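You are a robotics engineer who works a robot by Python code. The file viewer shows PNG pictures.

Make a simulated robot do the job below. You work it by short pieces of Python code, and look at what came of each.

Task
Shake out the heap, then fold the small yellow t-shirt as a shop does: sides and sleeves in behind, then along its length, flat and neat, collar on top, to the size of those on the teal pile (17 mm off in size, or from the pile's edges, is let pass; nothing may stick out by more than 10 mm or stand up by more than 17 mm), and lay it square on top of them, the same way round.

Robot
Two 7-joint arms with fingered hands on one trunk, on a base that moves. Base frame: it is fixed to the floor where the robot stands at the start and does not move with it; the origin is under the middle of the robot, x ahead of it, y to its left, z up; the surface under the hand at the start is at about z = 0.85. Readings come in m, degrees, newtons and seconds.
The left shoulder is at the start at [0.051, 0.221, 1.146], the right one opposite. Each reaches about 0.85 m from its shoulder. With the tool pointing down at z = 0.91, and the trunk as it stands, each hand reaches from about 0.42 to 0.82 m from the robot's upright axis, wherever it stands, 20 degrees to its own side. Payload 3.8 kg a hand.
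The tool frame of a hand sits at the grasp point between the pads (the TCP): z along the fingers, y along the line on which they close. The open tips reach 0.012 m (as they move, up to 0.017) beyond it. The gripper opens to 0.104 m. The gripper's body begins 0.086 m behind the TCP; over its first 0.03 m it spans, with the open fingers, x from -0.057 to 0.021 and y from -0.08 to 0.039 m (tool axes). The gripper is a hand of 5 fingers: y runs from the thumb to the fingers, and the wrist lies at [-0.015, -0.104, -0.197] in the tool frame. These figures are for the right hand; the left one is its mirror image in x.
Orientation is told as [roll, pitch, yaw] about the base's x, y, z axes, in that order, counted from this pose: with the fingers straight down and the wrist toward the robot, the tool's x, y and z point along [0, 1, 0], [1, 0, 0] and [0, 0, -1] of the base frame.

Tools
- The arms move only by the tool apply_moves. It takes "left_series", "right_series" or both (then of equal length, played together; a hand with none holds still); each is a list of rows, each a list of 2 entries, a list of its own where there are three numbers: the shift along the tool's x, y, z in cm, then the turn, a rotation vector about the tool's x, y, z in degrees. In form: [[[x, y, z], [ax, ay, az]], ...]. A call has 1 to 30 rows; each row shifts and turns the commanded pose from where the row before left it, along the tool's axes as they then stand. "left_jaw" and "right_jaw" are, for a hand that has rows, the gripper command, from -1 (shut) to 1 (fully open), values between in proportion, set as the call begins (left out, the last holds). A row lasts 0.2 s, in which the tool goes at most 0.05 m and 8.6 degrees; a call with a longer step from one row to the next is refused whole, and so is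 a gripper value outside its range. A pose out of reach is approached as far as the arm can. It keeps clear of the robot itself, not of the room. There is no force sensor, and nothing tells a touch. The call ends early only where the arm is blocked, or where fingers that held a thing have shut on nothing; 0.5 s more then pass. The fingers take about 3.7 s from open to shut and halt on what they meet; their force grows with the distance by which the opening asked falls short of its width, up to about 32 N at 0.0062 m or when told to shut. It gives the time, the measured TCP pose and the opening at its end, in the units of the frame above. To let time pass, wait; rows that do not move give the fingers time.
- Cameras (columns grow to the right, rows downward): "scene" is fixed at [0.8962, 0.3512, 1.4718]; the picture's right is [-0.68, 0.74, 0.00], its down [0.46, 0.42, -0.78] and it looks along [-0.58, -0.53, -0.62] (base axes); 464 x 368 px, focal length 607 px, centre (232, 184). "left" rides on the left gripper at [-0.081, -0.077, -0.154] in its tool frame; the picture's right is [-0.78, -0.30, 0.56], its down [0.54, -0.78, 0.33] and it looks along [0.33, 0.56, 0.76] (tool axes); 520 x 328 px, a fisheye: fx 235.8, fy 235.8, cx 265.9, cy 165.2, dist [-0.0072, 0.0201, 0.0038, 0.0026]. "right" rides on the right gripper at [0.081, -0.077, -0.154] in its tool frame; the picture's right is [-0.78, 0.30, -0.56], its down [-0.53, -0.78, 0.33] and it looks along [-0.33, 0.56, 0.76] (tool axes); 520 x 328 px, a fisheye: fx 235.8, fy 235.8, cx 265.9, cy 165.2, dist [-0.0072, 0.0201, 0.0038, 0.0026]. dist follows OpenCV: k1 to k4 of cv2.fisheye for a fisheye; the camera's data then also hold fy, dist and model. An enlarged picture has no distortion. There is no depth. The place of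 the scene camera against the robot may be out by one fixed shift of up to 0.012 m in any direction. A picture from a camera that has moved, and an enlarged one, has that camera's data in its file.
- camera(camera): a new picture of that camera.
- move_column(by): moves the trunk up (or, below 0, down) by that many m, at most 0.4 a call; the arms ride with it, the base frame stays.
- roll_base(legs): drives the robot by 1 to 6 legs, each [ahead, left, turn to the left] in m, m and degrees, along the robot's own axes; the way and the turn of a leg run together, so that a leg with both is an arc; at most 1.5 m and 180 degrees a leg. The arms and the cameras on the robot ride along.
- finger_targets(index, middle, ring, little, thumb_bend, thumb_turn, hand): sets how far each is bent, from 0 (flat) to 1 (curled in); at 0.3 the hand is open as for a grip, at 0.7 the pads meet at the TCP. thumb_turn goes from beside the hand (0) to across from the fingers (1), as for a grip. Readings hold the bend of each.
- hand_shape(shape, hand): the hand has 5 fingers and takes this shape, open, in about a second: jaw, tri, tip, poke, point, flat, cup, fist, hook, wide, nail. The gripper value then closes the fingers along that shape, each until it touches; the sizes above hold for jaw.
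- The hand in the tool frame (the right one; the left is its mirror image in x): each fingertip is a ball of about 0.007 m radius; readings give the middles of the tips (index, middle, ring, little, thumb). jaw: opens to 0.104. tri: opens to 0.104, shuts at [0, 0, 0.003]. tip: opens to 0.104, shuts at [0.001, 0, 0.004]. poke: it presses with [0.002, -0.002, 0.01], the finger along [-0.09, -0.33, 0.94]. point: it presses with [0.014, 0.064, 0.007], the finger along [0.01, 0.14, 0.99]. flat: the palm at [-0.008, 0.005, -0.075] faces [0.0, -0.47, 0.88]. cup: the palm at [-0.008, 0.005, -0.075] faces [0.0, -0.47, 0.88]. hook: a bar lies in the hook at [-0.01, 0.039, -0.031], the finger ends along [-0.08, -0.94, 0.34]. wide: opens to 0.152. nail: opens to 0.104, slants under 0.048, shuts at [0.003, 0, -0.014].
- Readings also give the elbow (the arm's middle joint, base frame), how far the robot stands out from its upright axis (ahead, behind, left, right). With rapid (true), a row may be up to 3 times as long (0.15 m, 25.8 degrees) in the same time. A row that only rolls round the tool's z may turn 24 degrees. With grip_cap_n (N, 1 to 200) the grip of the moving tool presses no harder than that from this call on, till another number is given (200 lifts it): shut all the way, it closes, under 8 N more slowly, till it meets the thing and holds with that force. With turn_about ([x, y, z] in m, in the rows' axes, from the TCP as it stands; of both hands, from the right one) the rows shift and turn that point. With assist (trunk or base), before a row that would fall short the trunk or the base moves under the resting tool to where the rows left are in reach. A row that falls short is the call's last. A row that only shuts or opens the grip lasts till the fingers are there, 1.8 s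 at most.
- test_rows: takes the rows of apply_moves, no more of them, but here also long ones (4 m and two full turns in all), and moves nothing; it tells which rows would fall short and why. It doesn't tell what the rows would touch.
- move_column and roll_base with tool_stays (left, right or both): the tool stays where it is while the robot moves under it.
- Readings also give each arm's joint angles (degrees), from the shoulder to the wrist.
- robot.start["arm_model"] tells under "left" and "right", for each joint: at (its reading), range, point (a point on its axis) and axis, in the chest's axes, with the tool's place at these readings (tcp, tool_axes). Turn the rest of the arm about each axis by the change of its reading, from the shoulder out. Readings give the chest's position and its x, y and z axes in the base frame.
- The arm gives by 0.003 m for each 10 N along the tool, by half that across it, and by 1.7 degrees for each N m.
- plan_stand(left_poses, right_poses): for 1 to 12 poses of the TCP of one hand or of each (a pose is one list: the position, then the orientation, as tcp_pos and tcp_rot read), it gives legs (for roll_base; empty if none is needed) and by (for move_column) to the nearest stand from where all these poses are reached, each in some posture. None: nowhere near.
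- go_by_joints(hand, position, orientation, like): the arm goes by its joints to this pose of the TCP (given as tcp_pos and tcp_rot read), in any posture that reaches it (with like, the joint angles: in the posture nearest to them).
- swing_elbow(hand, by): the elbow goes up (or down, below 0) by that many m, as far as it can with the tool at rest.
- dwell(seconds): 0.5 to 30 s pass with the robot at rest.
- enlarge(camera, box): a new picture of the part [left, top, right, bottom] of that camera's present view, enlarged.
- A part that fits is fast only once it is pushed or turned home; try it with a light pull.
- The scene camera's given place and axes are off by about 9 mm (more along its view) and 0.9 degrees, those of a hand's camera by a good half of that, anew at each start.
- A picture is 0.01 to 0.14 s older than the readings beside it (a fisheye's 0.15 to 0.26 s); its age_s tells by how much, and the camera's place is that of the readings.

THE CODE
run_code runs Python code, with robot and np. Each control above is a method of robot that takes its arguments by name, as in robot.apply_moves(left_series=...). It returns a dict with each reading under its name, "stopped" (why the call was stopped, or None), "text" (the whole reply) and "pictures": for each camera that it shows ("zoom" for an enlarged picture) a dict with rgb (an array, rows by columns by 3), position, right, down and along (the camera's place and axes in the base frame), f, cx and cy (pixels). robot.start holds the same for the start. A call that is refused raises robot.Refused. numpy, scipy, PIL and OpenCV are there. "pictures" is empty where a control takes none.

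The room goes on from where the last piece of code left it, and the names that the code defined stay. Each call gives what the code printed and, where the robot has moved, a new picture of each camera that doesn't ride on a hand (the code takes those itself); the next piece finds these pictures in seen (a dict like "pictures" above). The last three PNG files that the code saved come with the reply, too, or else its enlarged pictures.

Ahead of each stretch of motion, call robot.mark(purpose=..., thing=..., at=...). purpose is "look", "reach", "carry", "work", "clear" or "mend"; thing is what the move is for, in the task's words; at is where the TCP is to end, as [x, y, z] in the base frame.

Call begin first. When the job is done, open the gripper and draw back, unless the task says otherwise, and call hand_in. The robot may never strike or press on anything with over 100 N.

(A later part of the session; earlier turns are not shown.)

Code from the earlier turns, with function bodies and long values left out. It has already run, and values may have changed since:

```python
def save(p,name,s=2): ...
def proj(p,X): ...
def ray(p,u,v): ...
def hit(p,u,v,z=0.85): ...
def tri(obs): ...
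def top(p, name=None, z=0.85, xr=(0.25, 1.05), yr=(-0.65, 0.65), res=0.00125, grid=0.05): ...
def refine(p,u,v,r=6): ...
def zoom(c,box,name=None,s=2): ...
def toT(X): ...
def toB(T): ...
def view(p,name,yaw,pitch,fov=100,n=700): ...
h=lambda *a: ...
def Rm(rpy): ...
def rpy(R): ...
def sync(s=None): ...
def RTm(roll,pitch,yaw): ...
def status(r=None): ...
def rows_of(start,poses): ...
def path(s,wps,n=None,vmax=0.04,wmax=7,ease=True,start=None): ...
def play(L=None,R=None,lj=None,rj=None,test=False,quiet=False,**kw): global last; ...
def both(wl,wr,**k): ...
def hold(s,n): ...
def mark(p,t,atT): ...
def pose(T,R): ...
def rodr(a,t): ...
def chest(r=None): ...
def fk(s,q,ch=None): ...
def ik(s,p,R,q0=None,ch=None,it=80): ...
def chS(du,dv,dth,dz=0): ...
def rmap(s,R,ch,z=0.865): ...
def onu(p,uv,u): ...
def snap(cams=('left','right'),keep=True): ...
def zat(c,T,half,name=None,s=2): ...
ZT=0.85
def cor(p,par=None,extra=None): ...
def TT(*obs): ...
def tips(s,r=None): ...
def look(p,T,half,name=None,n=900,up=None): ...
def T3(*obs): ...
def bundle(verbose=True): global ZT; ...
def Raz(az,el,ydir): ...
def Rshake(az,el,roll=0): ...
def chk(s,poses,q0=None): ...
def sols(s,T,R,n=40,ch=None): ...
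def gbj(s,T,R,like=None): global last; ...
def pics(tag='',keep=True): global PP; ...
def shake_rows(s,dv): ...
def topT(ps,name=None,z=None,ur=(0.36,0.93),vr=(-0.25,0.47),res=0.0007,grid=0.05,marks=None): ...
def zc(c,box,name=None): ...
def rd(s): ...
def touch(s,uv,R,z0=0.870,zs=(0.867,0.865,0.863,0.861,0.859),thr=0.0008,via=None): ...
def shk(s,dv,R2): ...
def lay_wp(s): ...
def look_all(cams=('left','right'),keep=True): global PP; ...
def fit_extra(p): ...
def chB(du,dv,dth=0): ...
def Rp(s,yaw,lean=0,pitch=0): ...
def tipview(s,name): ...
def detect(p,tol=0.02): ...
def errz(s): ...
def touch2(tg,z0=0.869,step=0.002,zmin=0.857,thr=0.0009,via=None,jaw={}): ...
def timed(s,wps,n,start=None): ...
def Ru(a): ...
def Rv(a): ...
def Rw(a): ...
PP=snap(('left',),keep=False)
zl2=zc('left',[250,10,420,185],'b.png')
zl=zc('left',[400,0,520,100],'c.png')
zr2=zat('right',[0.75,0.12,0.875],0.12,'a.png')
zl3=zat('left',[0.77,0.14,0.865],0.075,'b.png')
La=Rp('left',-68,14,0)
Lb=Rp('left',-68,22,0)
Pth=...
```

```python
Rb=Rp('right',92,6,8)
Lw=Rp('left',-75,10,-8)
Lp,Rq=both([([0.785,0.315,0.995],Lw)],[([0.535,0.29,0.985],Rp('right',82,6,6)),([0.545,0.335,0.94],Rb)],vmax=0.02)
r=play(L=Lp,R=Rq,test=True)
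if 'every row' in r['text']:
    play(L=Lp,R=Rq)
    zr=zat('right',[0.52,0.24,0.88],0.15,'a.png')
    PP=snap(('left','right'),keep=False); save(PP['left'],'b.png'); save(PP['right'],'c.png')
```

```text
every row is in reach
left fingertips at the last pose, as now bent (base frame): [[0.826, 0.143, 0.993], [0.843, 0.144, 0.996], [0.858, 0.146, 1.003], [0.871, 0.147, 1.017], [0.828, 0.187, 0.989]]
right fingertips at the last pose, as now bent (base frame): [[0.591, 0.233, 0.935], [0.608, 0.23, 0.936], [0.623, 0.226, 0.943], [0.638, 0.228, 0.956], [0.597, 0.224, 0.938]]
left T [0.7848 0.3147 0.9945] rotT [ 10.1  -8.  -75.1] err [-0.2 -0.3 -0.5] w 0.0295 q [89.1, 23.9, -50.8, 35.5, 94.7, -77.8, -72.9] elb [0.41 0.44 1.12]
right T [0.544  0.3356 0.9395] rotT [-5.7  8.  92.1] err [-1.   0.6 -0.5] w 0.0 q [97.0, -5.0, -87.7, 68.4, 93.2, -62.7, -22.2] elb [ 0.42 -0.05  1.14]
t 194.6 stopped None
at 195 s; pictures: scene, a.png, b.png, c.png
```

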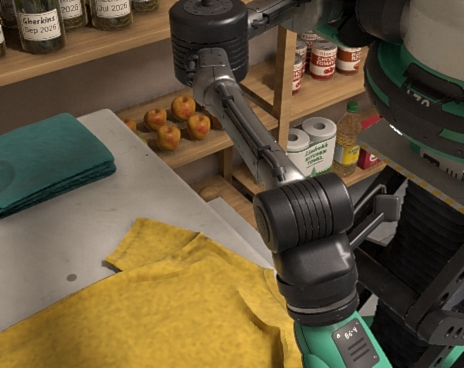

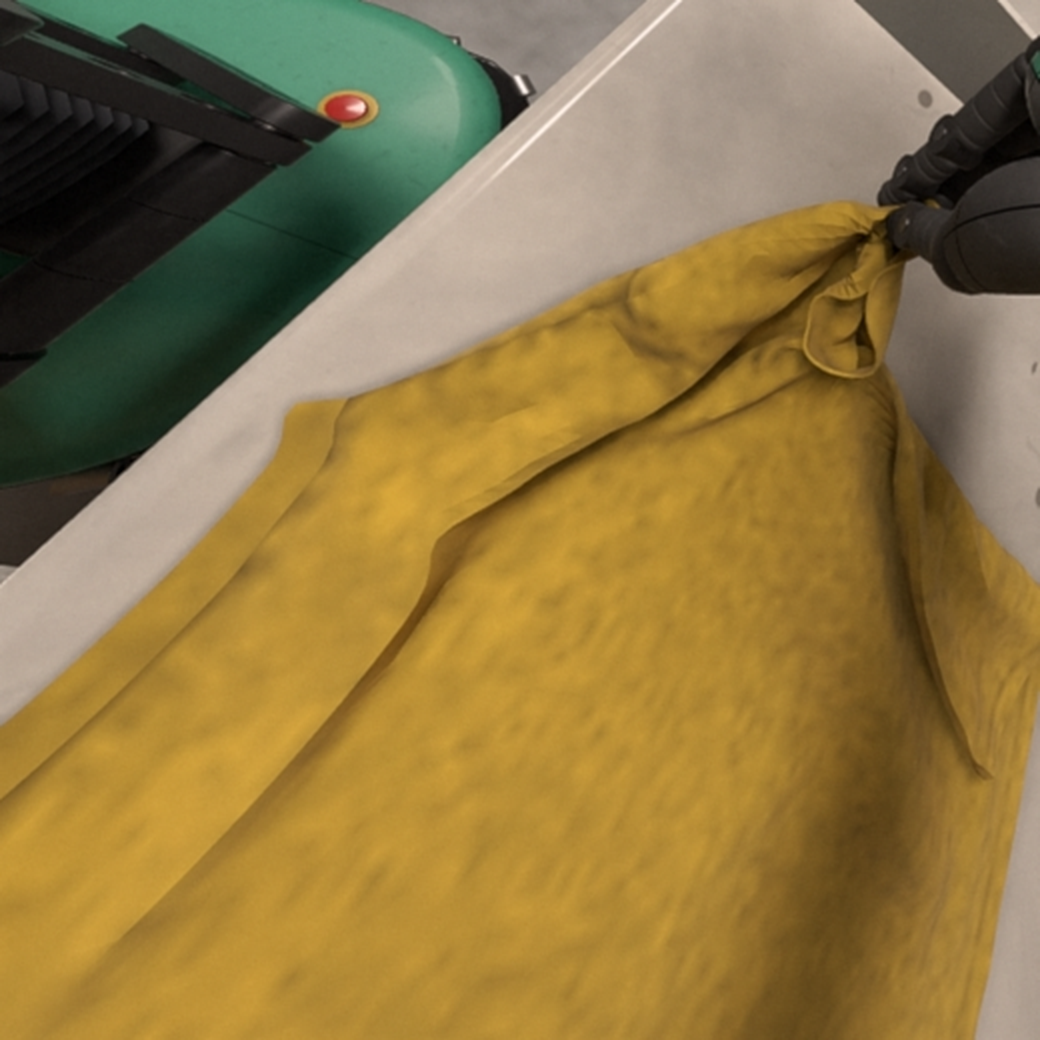

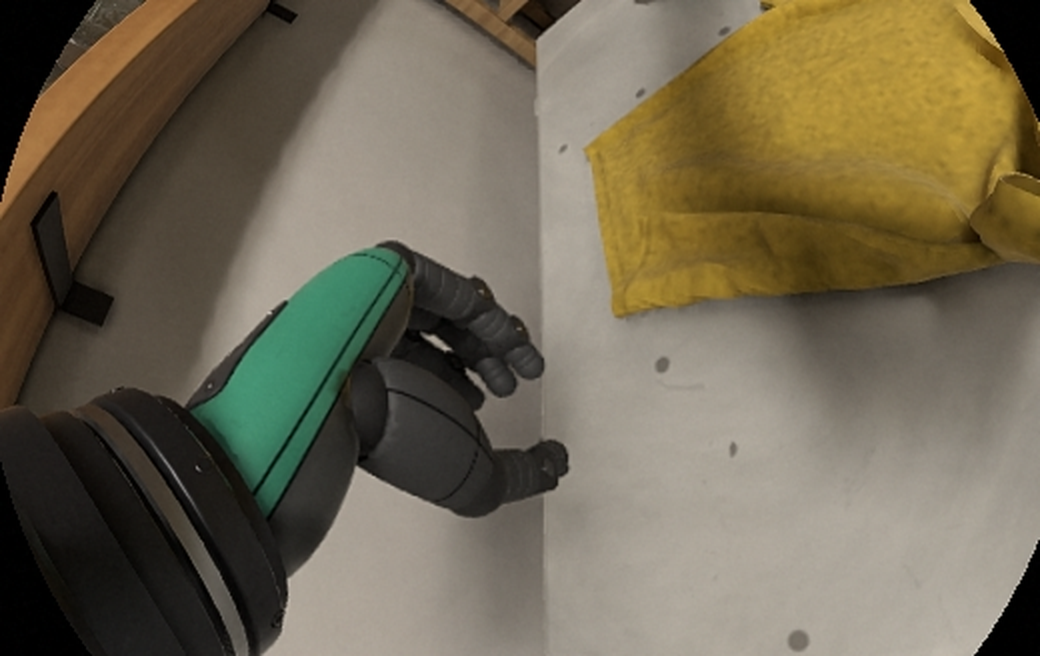

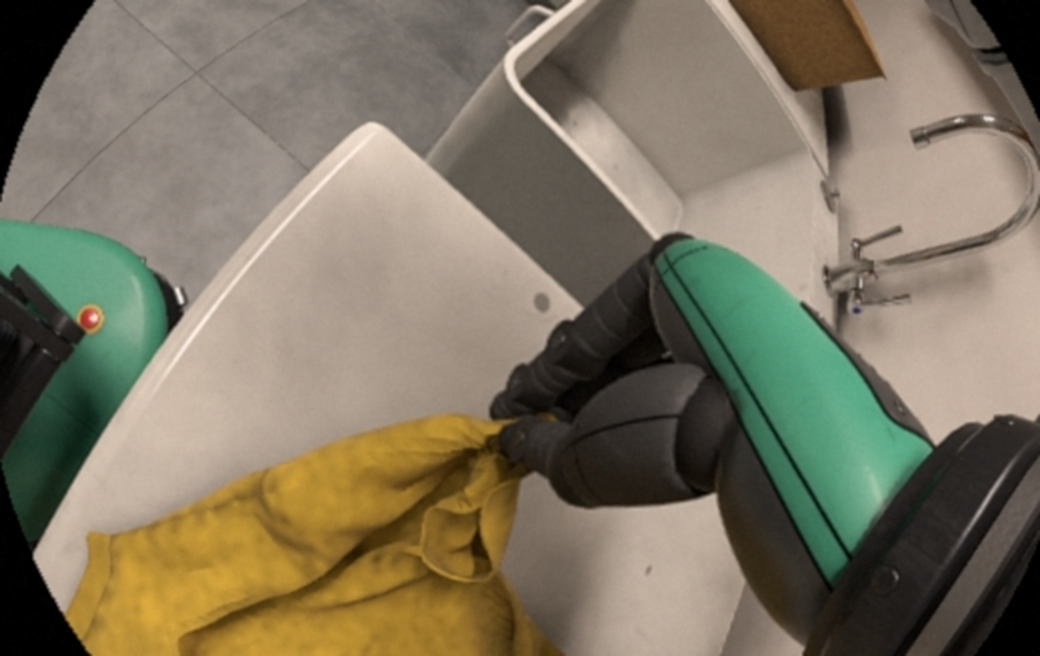

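```python
zs=zc('scene',[0,180,330,368])
zl2=zc('left',[280,0,500,170])
topT([zr,zs],'a.png',z=0.859,ur=(0.38,0.90),vr=(-0.16,0.40),res=0.00055,grid=0.02)
topT([zs],'b.png',z=0.859,ur=(0.38,0.90),vr=(-0.16,0.40),res=0.00055,grid=0.02)
topT([zl2,PP['left']],'c.png',z=0.859,ur=(0.38,0.90),vr=(-0.16,0.40),res=0.00055,grid=0.02);
```

```text
at 195 s; pictures: a.png, b.png, c.png
```

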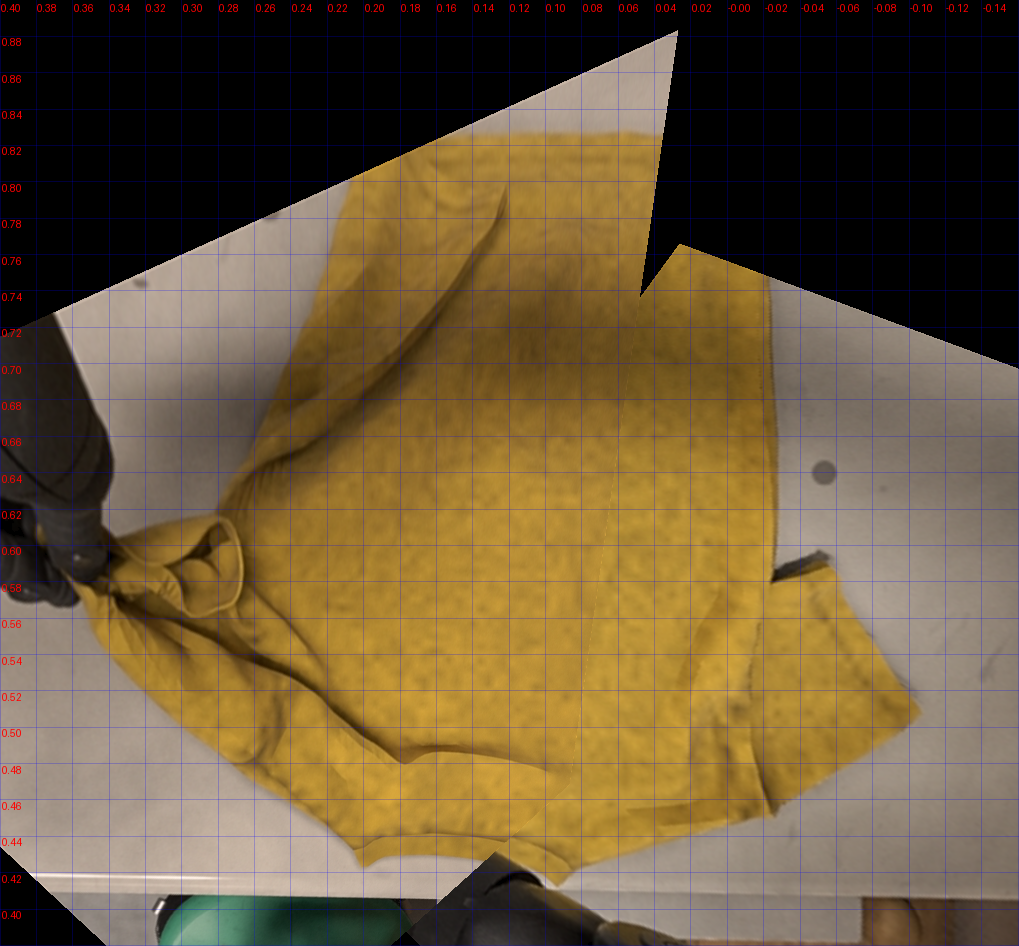

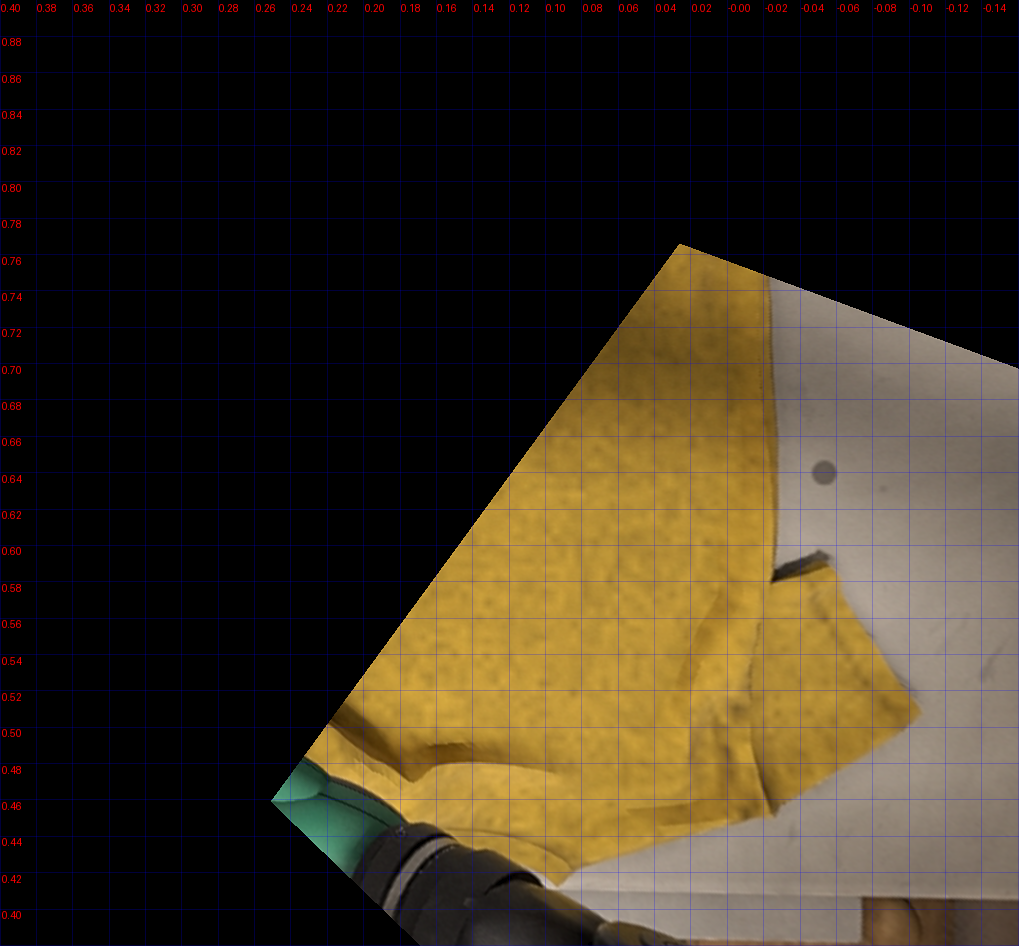

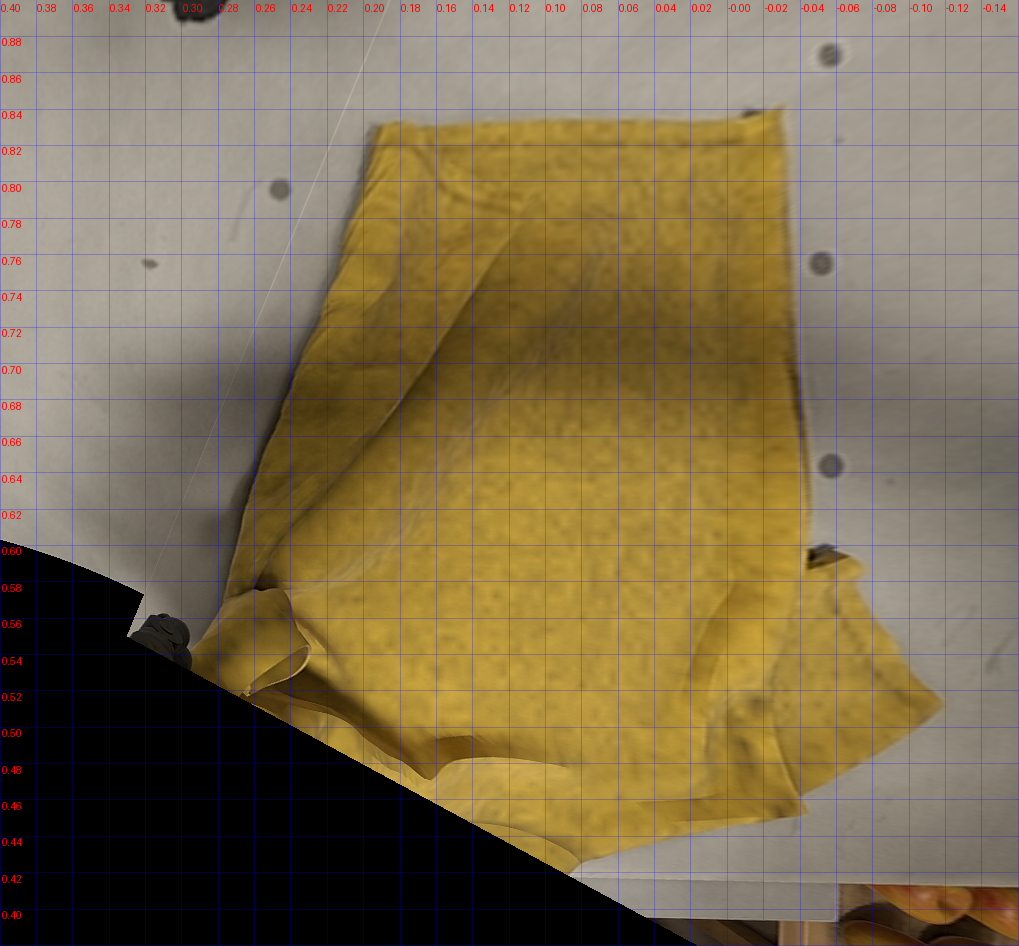

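```python
mark('mend','left sleeve of the yellow t-shirt (fold it in again)',[0.522,0.11,0.905])
Rc=Rp('right',70,6,-10)
play(R=path('right',[([0.53,0.305,0.965],Rp('right',88,6,6)),([0.524,0.235,0.985],Rp('right',80,6,0)),([0.522,0.165,0.965],Rp('right',74,6,-6)),([0.522,0.125,0.925],Rc)],vmax=0.025))
zr=zat('right',[0.51,0.17,0.88],0.13,'a.png')
zs=zc('scene',[130,200,350,368],'b.png')
zl2=zc('left',[280,0,510,170],'c.png')
```

```text
left T [0.785  0.3149 0.9948] rotT [ 10.1  -8.  -75. ] err [-0.  -0.1 -0.2] w 0.0295 q [89.2, 23.8, -50.8, 35.3, 94.7, -77.8, -72.9] elb [0.41 0.44 1.12]
right T [0.5211 0.1256 0.9247] rotT [-5.7 -9.9 70. ] err [-0.9  0.6 -0.3] w 0.0 q [89.2, 49.6, -88.4, 121.5, 73.4, -42.0, 4.5] elb [ 0.34 -0.3   1.11]
t 197.9 stopped None
at 198 s; pictures: scene, a.png, b.png, c.png
```

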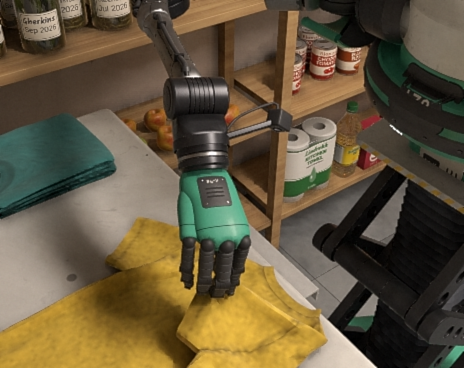

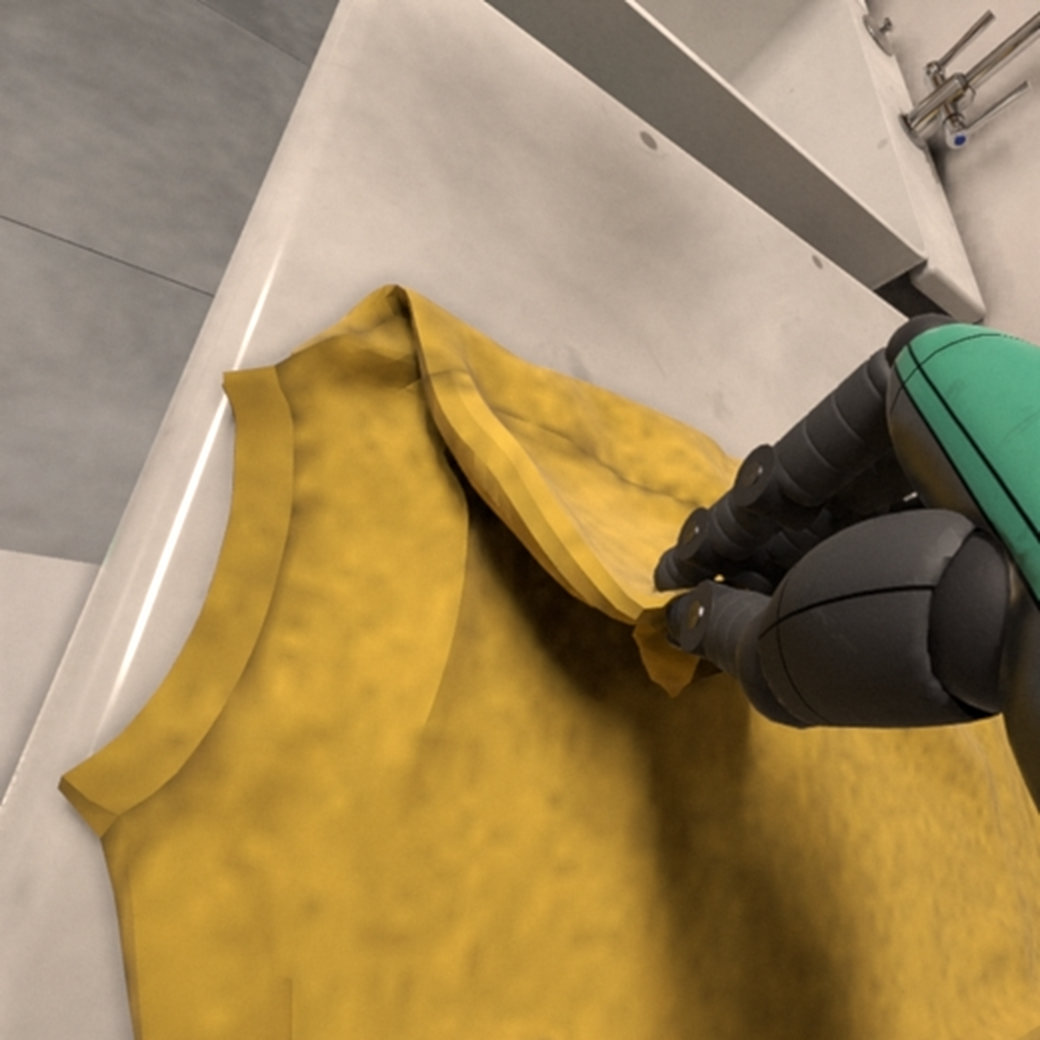

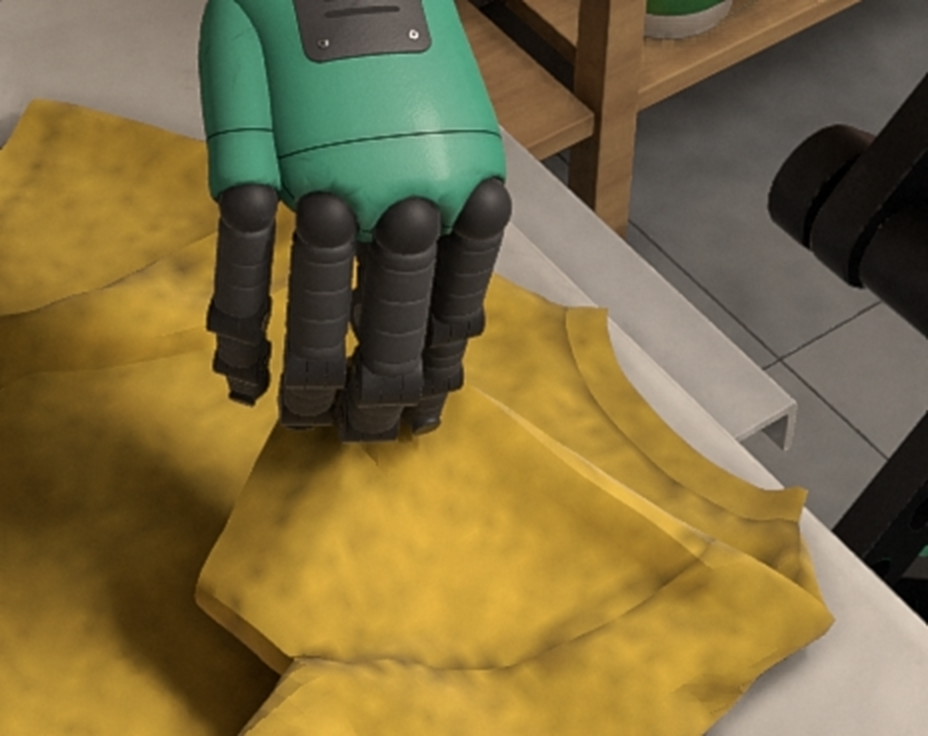

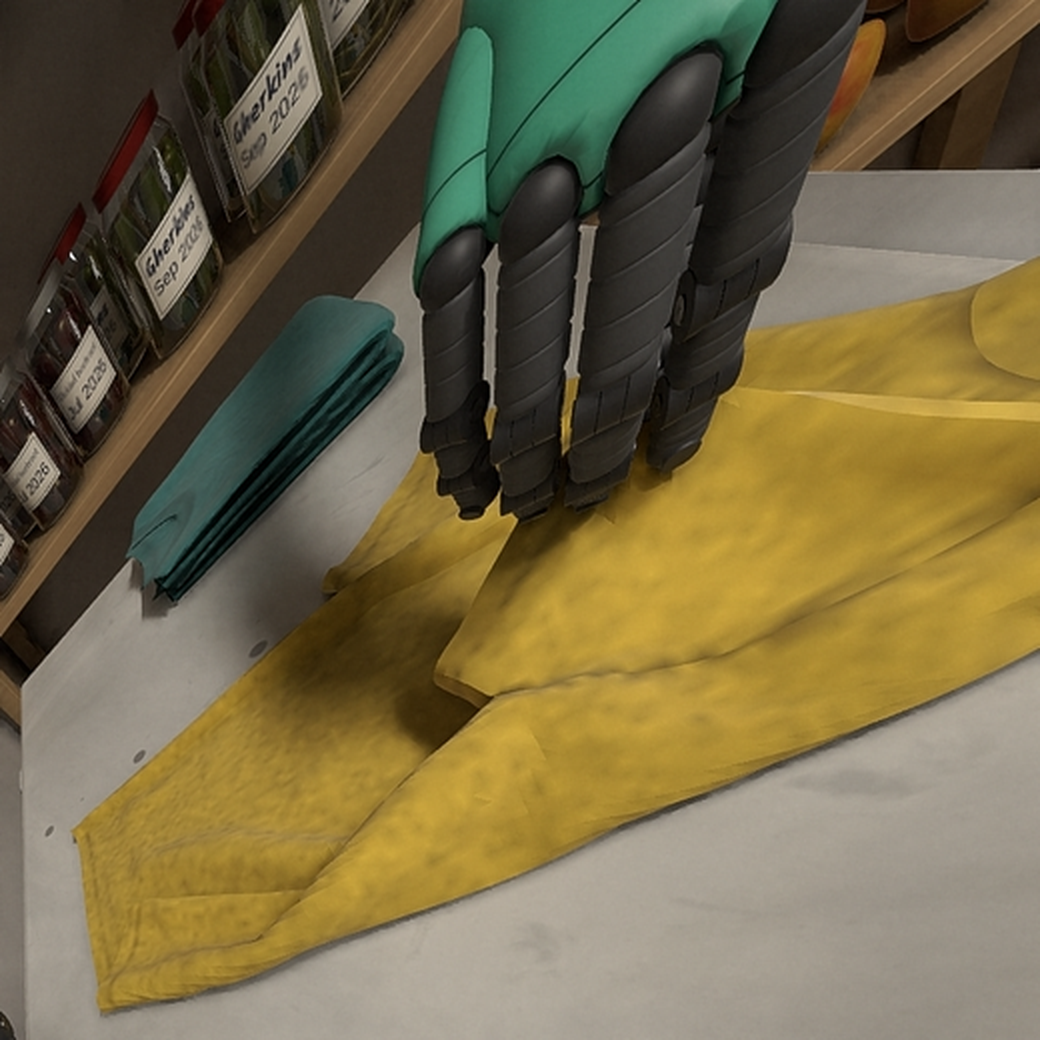

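```python
zl3=zat('left',[0.74,0.17,0.865],0.11,'b.png')
zr2=zat('right',[0.75,0.12,0.865],0.12,'c.png')
topT([zl3,zl2,zs],'a.png',z=0.861,ur=(0.38,0.90),vr=(-0.16,0.30),res=0.0005,grid=0.02)
print('F0',TT((zr,397,285),(zs,834,620)))
print('collar L',TT((zr,223,373),(zs,807,488)),'R',TT((zr,60,780),(zs,607,308)))
print('S',TT((zr,432,375),(zs,710,540)))
print('AP',TT((zl2,494,697),(zs,294,658)))
```

```text
F0 (array([0.4447, 0.23  , 0.8745]), [0.0006, 0.0006])
collar L (array([0.4111, 0.1859, 0.8643]), [0.0001, 0.0001]) R (array([0.4082, 0.0899, 0.858 ]), [0.0001, 0.0001])
S (array([0.4578, 0.1938, 0.883 ]), [0.0009, 0.0009])
AP (array([0.5861, 0.1704, 0.9048]), [0.0011, 0.0011])
at 198 s; pictures: b.png, c.png, a.png
```

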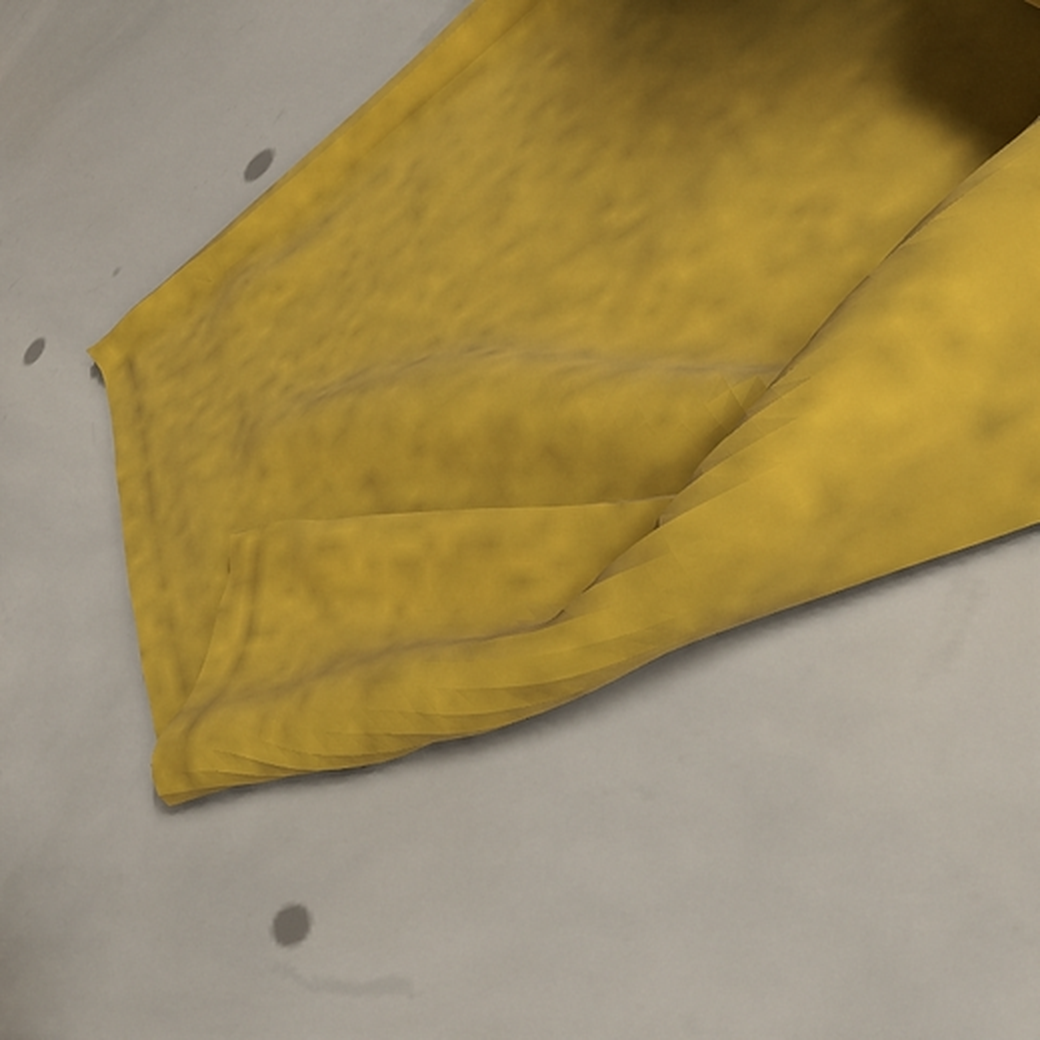

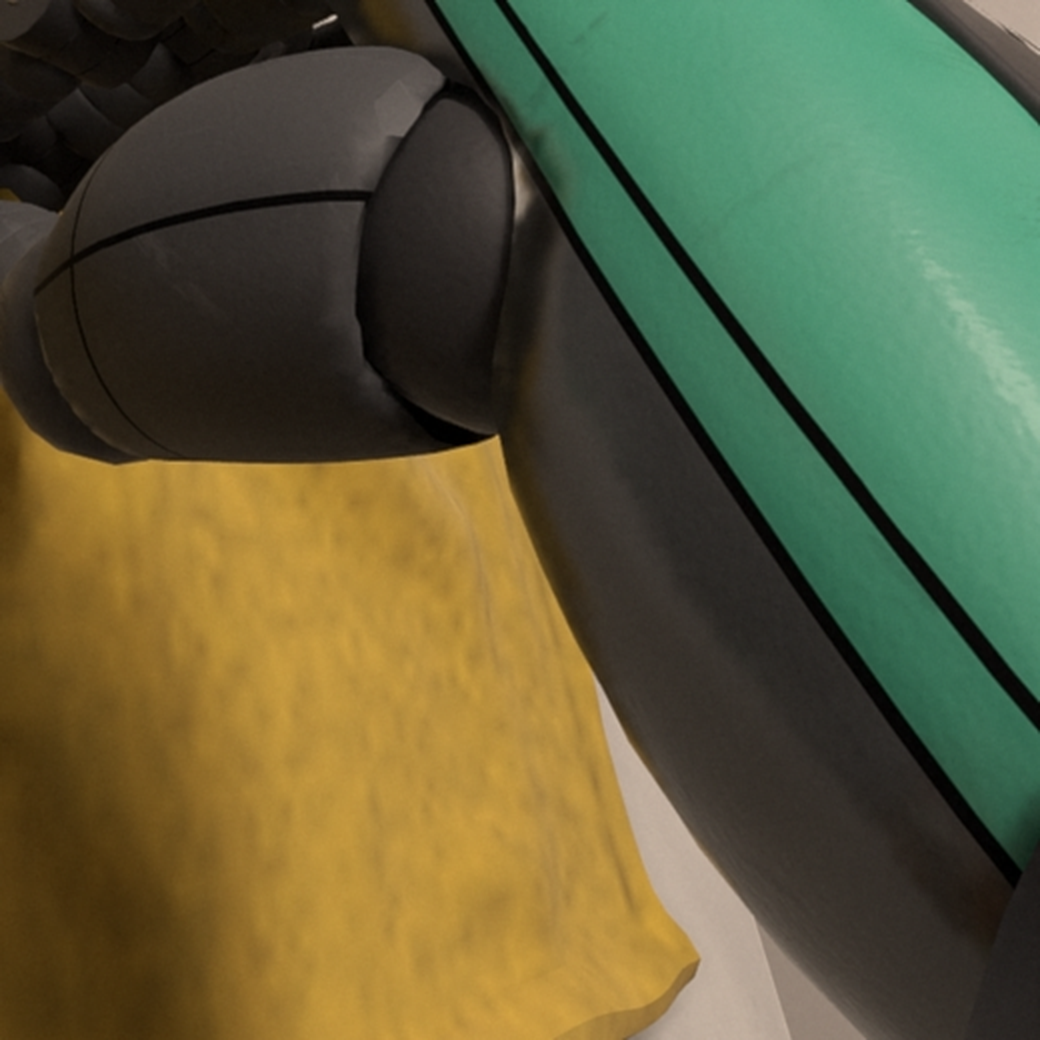

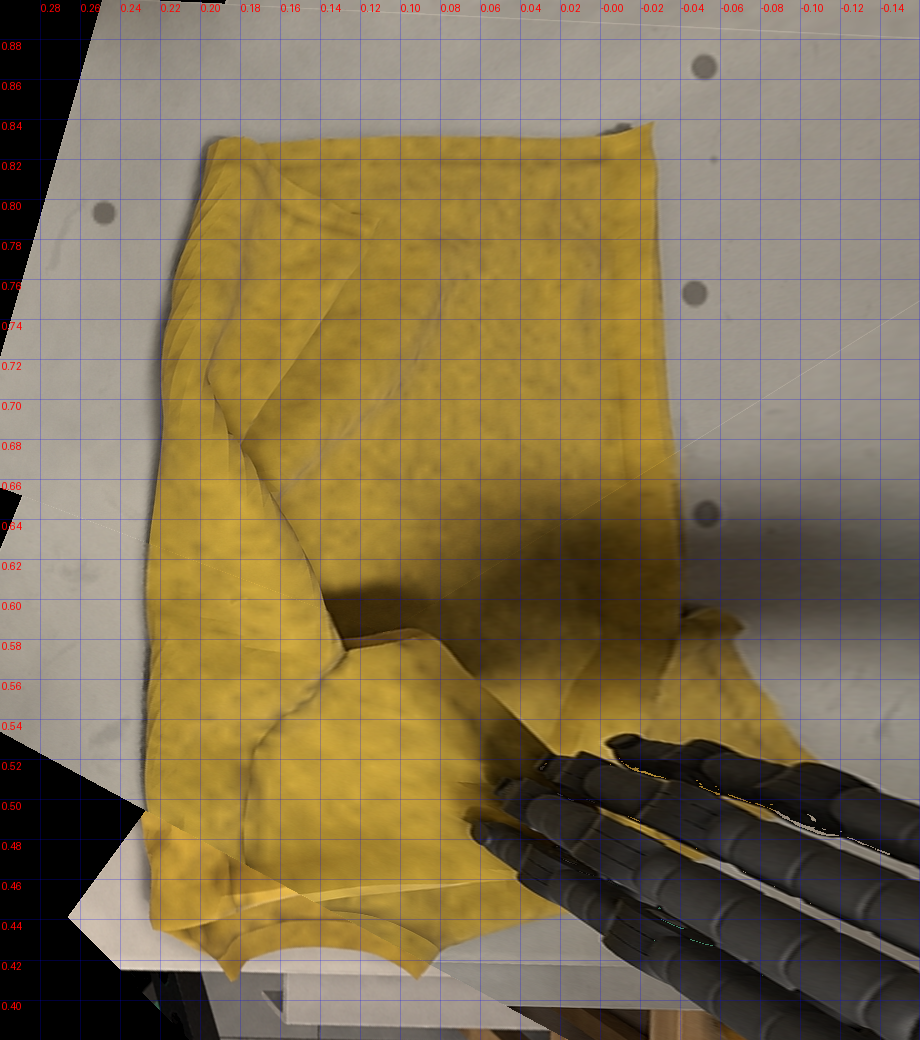

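```python
La=Rp('left',-70,10,-2)
mark('mend','left hem corner of the yellow t-shirt',[0.773,0.13,0.872])
Lp,Rq=both([([0.778,0.19,0.95],La),([0.773,0.132,0.915],La),([0.773,0.13,0.893],La)],[([0.522,0.108,0.905],Rc)],vmax=0.03)
r=play(L=Lp,R=Rq,test=True)
if 'every row' in r['text']:
    play(L=Lp,R=Rq,lj=-0.2)
    print(np.round(toT(tips('left')),4))
    zl3=zat('left',[0.775,0.135,0.868],0.06,'a.png')
    zl2=zat('left',[0.74,0.12,0.86],0.16,'b.png')
```

```text
every row is in reach
left fingertips at the last pose, as now bent (base frame): [[0.782, -0.037, 0.889], [0.799, -0.035, 0.892], [0.814, -0.032, 0.899], [0.827, -0.031, 0.913], [0.78, 0.008, 0.889]]
right fingertips at the last pose, as now bent (base frame): [[0.529, 0.018, 0.901], [0.544, 0.008, 0.902], [0.556, -0.003, 0.908], [0.568, -0.011, 0.921], [0.531, 0.006, 0.901]]
left T [0.7728 0.1298 0.8932] rotT [  9.9  -2.1 -70.1] err [-0.2 -0.2  0.2] w 0.0409 q [81.7, 9.0, -61.5, 42.6, 81.5, -59.9, -50.0] elb [0.42 0.36 1.08]
right T [0.5214 0.1089 0.9048] rotT [-5.7 -9.9 70. ] err [-0.6  0.9 -0.2] w 0.0 q [87.0, 52.5, -89.4, 121.8, 73.3, -39.7, 1.3] elb [ 0.33 -0.31  1.11]
t 200.8 stopped None
[[0.7777 0.1014 0.889 ]
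 [0.7933 0.1076 0.8926]
 [0.8087 0.1122 0.8987]
 [0.8204 0.1158 0.914 ]
 [0.7633 0.1563 0.889 ]]
at 201 s; pictures: scene, a.png, b.png
```

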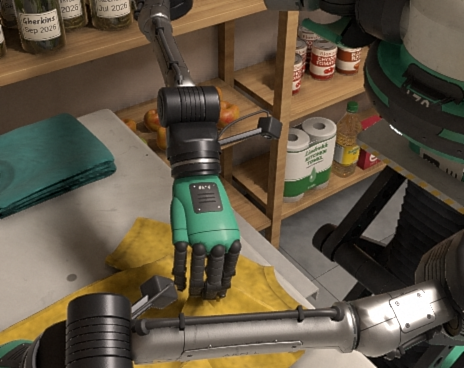

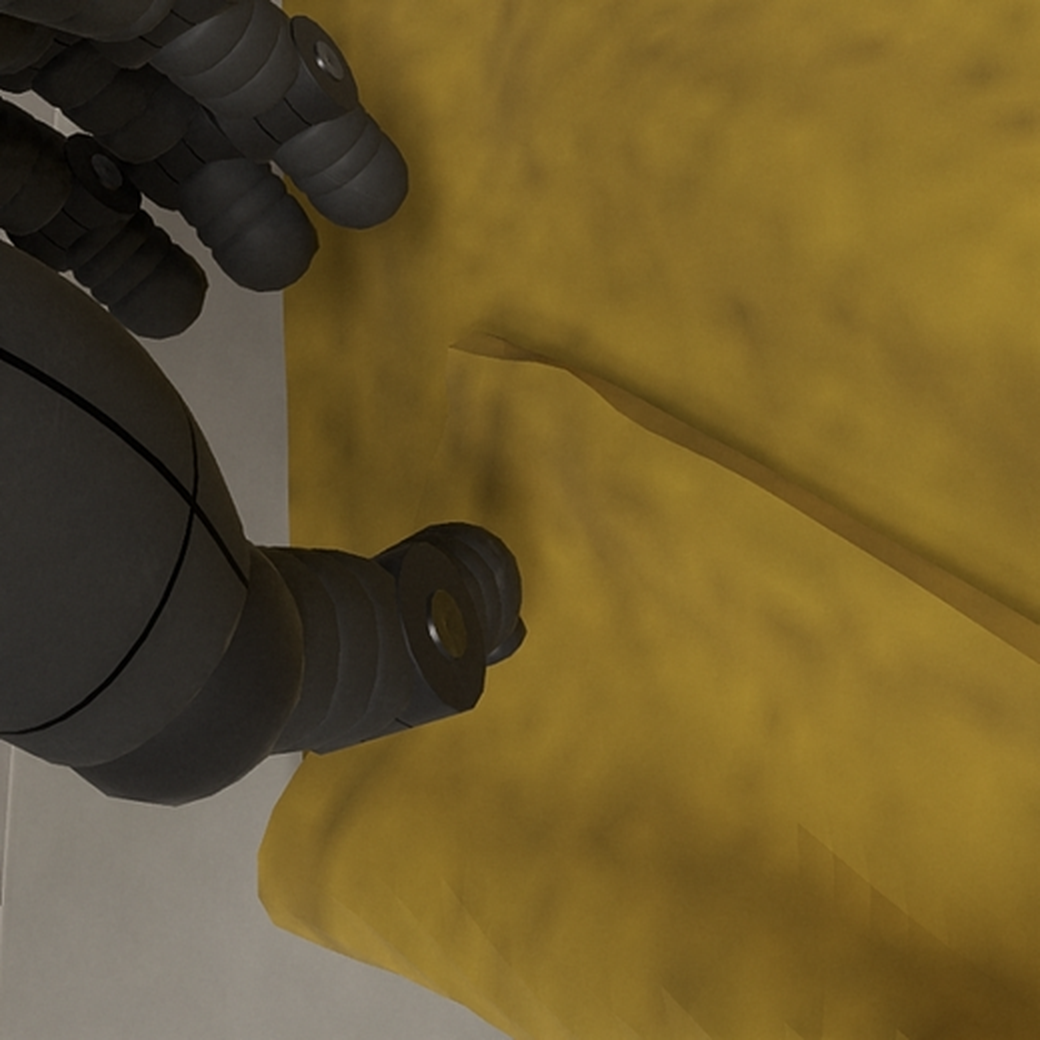

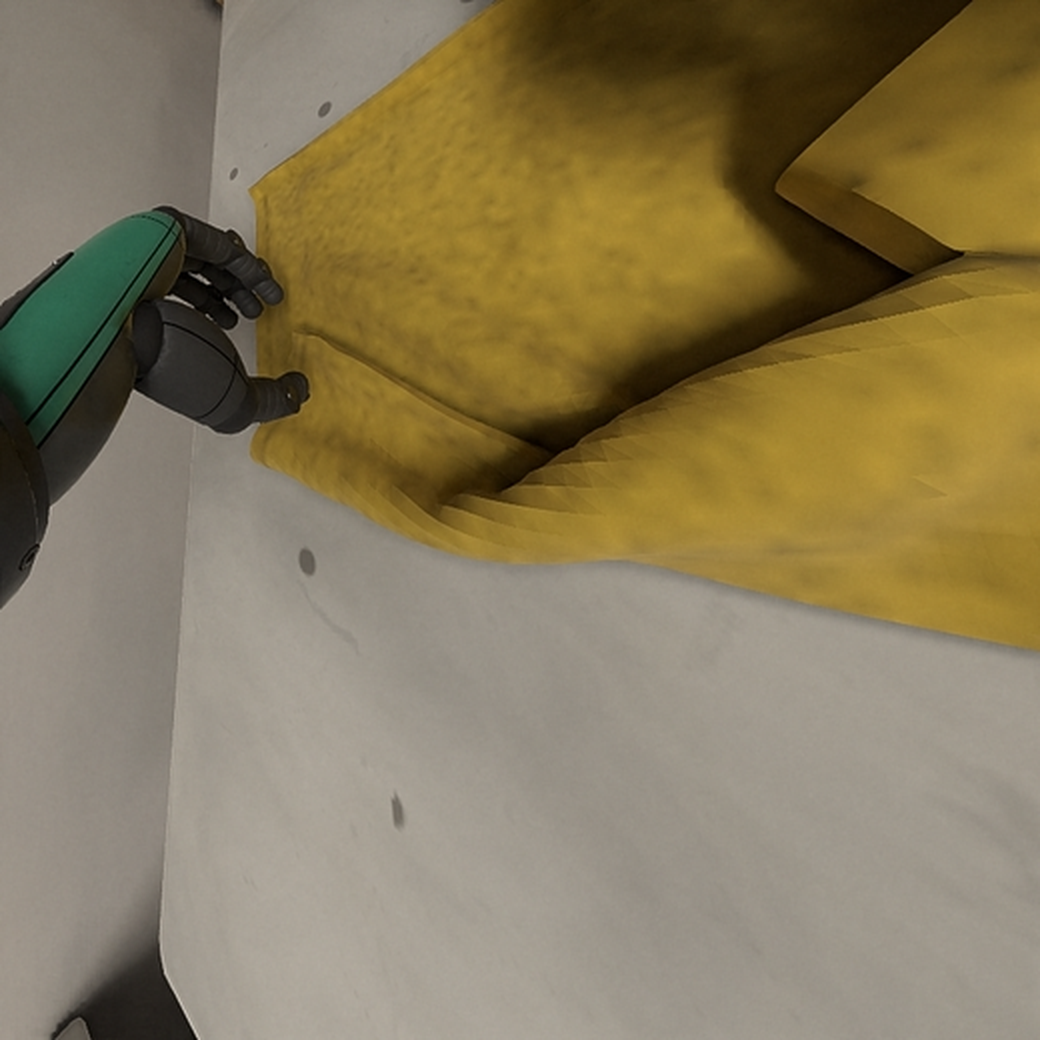

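```python
for px in [(450,346),(560,367),(700,440),(420,520)]:
    print(px,[np.round(toT(hit(cor(zl3),*h(*px),z)),3) for z in (0.86,0.865,0.87)])
for nm,px in [('C',(324,109)),('D',(234,174)),('E',(307,561)),('G',(398,810))]:
    print(nm,np.round(toT(hit(cor(zl2),*h(*px),ZT)),4))
print([np.round(2*proj(cor(zl3),t),0) for t in tips('left')])
```

```text
(450, 346) [array([0.789, 0.118, 0.86 ]), array([0.785, 0.12 , 0.865]), array([0.78 , 0.122, 0.87 ])]
(560, 367) [array([0.769, 0.125, 0.86 ]), array([0.765, 0.127, 0.865]), array([0.761, 0.128, 0.87 ])]
(700, 440) [array([0.748, 0.138, 0.86 ]), array([0.745, 0.139, 0.865]), array([0.742, 0.141, 0.87 ])]
(420, 520) [array([0.796, 0.142, 0.86 ]), array([0.792, 0.143, 0.865]), array([0.787, 0.144, 0.87 ])]
C [ 0.7528 -0.0546  0.8531]
D [ 0.8656 -0.0578  0.8531]
E [0.7921 0.2415 0.8531]
G [0.7515 0.3115 0.8531]
[array([360., 169.]), array([262., 236.]), array([156., 284.]), array([ 13., 307.]), array([458., 587.])]
at 201 s; pictures: none, as the robot has not moved
```

```python
play(L=path('left',[([0.774,0.133,0.872],La)],vmax=0.01),quiet=True); print(rd('left'))
play(L=hold('left',1),lj=-1,quiet=True); print(rd('left'))
mark('mend','left hem corner of the yellow t-shirt (draw the flap straight)',[0.815,0.16,0.88])
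play(L=path('left',[([0.778,0.14,0.89],La),([0.79,0.165,0.91],Rp('left',-64,14,-2))],vmax=0.015))
zl3=zat('left',[0.785,0.17,0.88],0.08,'a.png')
zl2=zat('left',[0.72,0.15,0.86],0.16,'b.png')
```

```text
z 0.8720 err [0.1 0.1 0.9] rot [-0.2 -0.   0.1] tipsz [4.3 3.6 0.4 3.1] tipsy [ 28.2  27.8  28.9 -28.3]
z 0.8720 err [-0.2  0.1  0.5] rot [-0.2 -0.1  0.1] tipsz [4.  3.8 0.8 1.2] tipsy [1.8 1.  0.6 1.6]
left T [0.7899 0.1647 0.9103] rotT [ 14.1  -2.4 -64. ] err [-0.1 -0.3  0.3] w 0.0 q [82.6, 14.9, -64.2, 49.5, 77.9, -56.4, -42.0] elb [0.41 0.39 1.08]
right T [0.5217 0.1086 0.9047] rotT [-5.7 -9.9 70. ] err [-0.3  0.6 -0.3] w 0.0 q [87.0, 52.4, -89.4, 121.6, 73.4, -39.7, 1.2] elb [ 0.33 -0.31  1.11]
t 206.6 stopped None
at 207 s; pictures: scene, a.png, b.png
```

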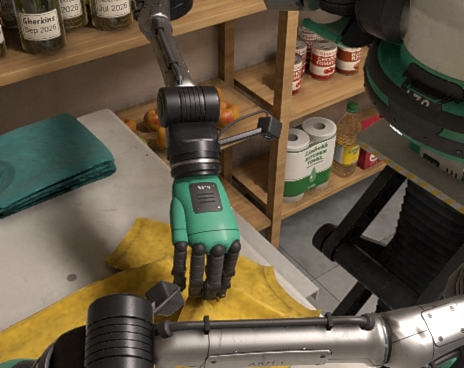

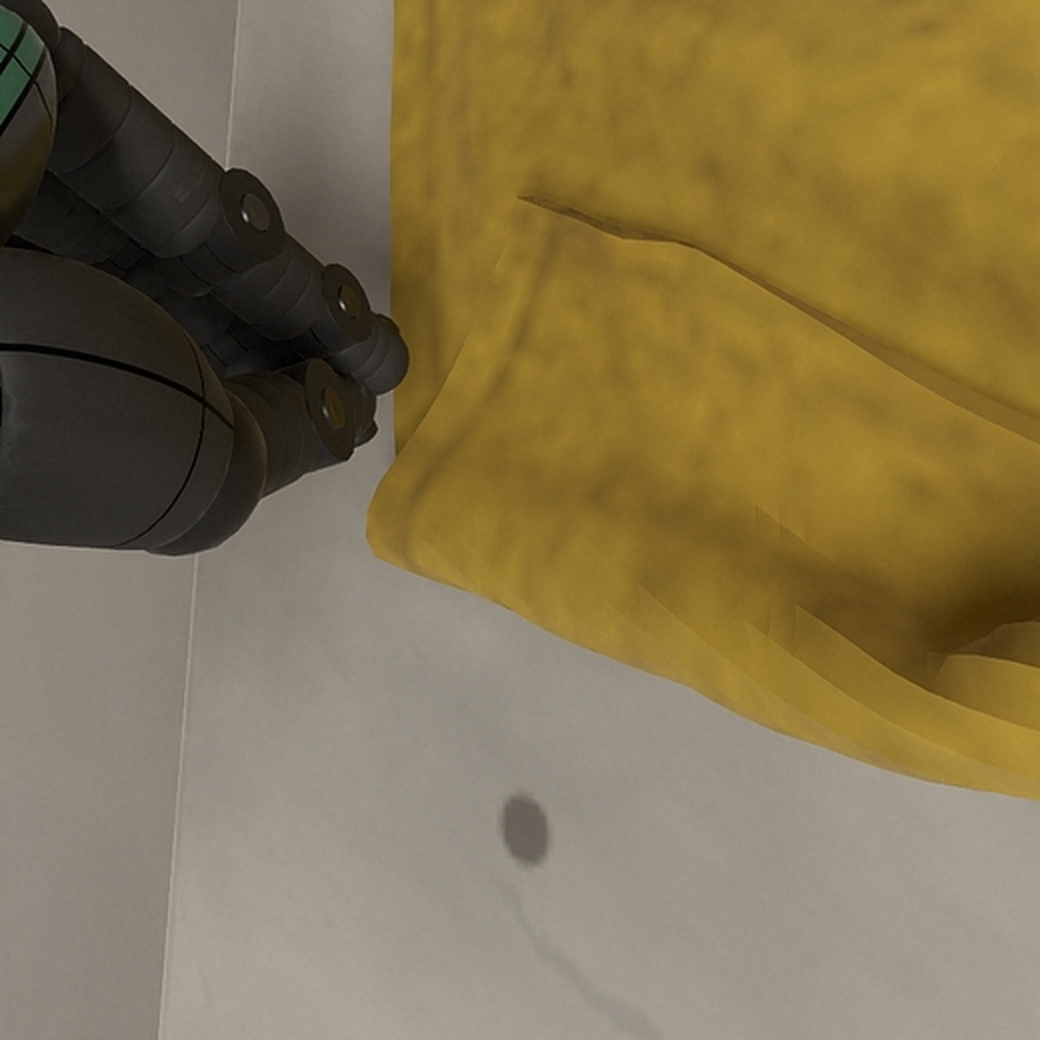

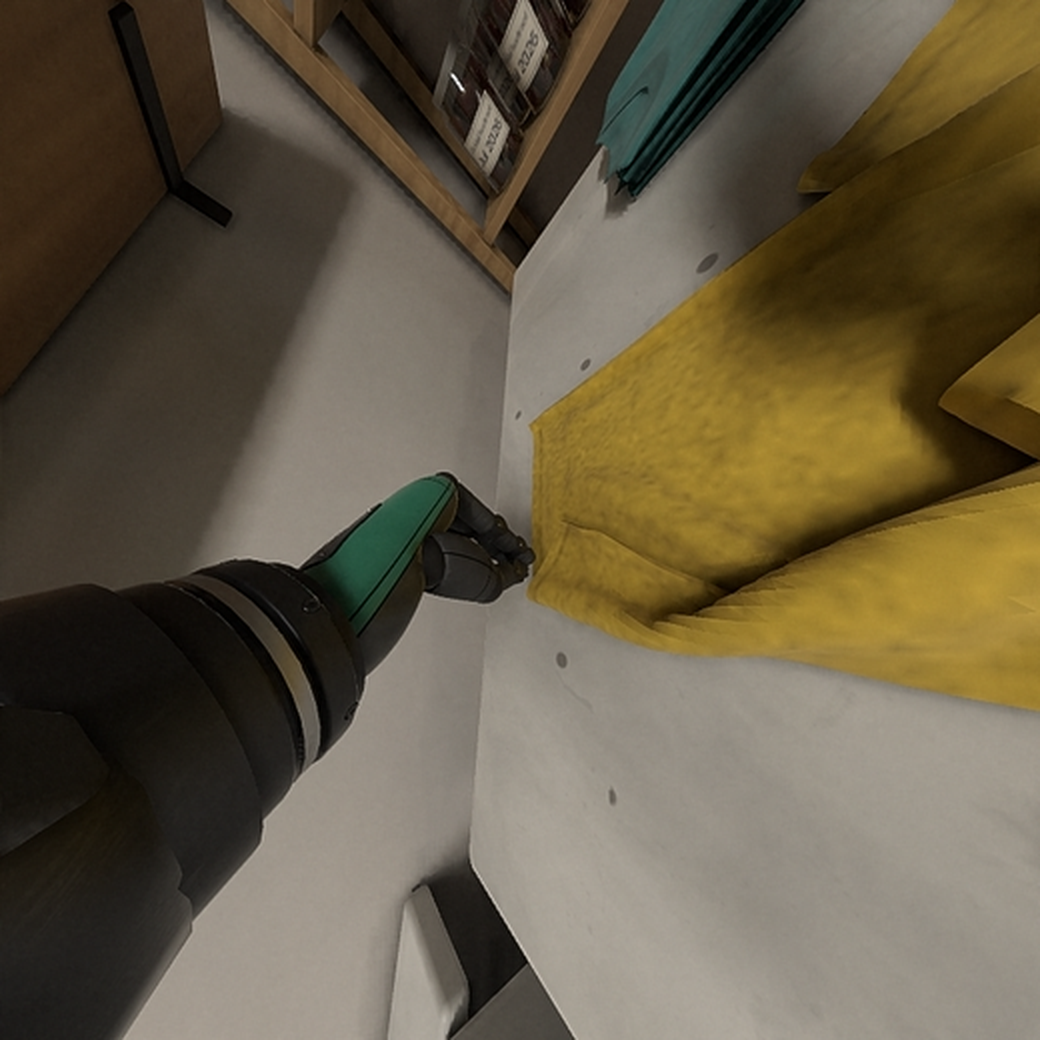

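```python
for px in [(520,196),(625,240),(680,243),(800,305)]:
    print(px,[np.round(toT(hit(cor(zl3),*h(*px),z)),3) for z in (0.86,0.865)])
La=Rp('left',-70,8,-1)
mark('mend','left hem corner of the yellow t-shirt',[0.766,0.145,0.867])
play(L=path('left',[([0.772,0.152,0.90],La),([0.766,0.145,0.888],La)],vmax=0.012),lj=-0.2,quiet=True)
zz=touch2({'left':((0.766,0.145),La)},z0=0.872,zmin=0.862)
zl3=zat('left',[0.77,0.14,0.862],0.06,'a.png')
```

```text
(520, 196) [array([0.788, 0.119, 0.86 ]), array([0.784, 0.121, 0.865])]
(625, 240) [array([0.762, 0.134, 0.86 ]), array([0.758, 0.135, 0.865])]
(680, 243) [array([0.75 , 0.136, 0.86 ]), array([0.747, 0.138, 0.865])]
(800, 305) [array([0.728, 0.151, 0.86 ]), array([0.725, 0.152, 0.865])]
left z 0.8720 err [ 0.1 -0.9  0.3] rot [-0.3  0.  -0. ] tipsz [3.7 4.4 0.4 3.7] tipsy [ 28.2  28.5  29.1 -28.8]
left z 0.8700 err [-0.3 -0.4  0.6] rot [-0.3  0.  -0. ] tipsz [3.7 4.4 0.4 3.7] tipsy [ 28.2  28.5  29.1 -28.8]
left z 0.8680 err [-0.4 -1.   0.5] rot [-0.3  0.  -0. ] tipsz [3.7 4.4 0.4 3.7] tipsy [ 28.2  28.5  29.1 -28.8]
left z 0.8660 err [-0.4 -0.9  1.4] rot [-0.3  0.  -0. ] tipsz [3.7 4.4 0.4 1.4] tipsy [ 28.2  28.5  29.1 -28.7]
at 212 s; pictures: scene, a.png
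```

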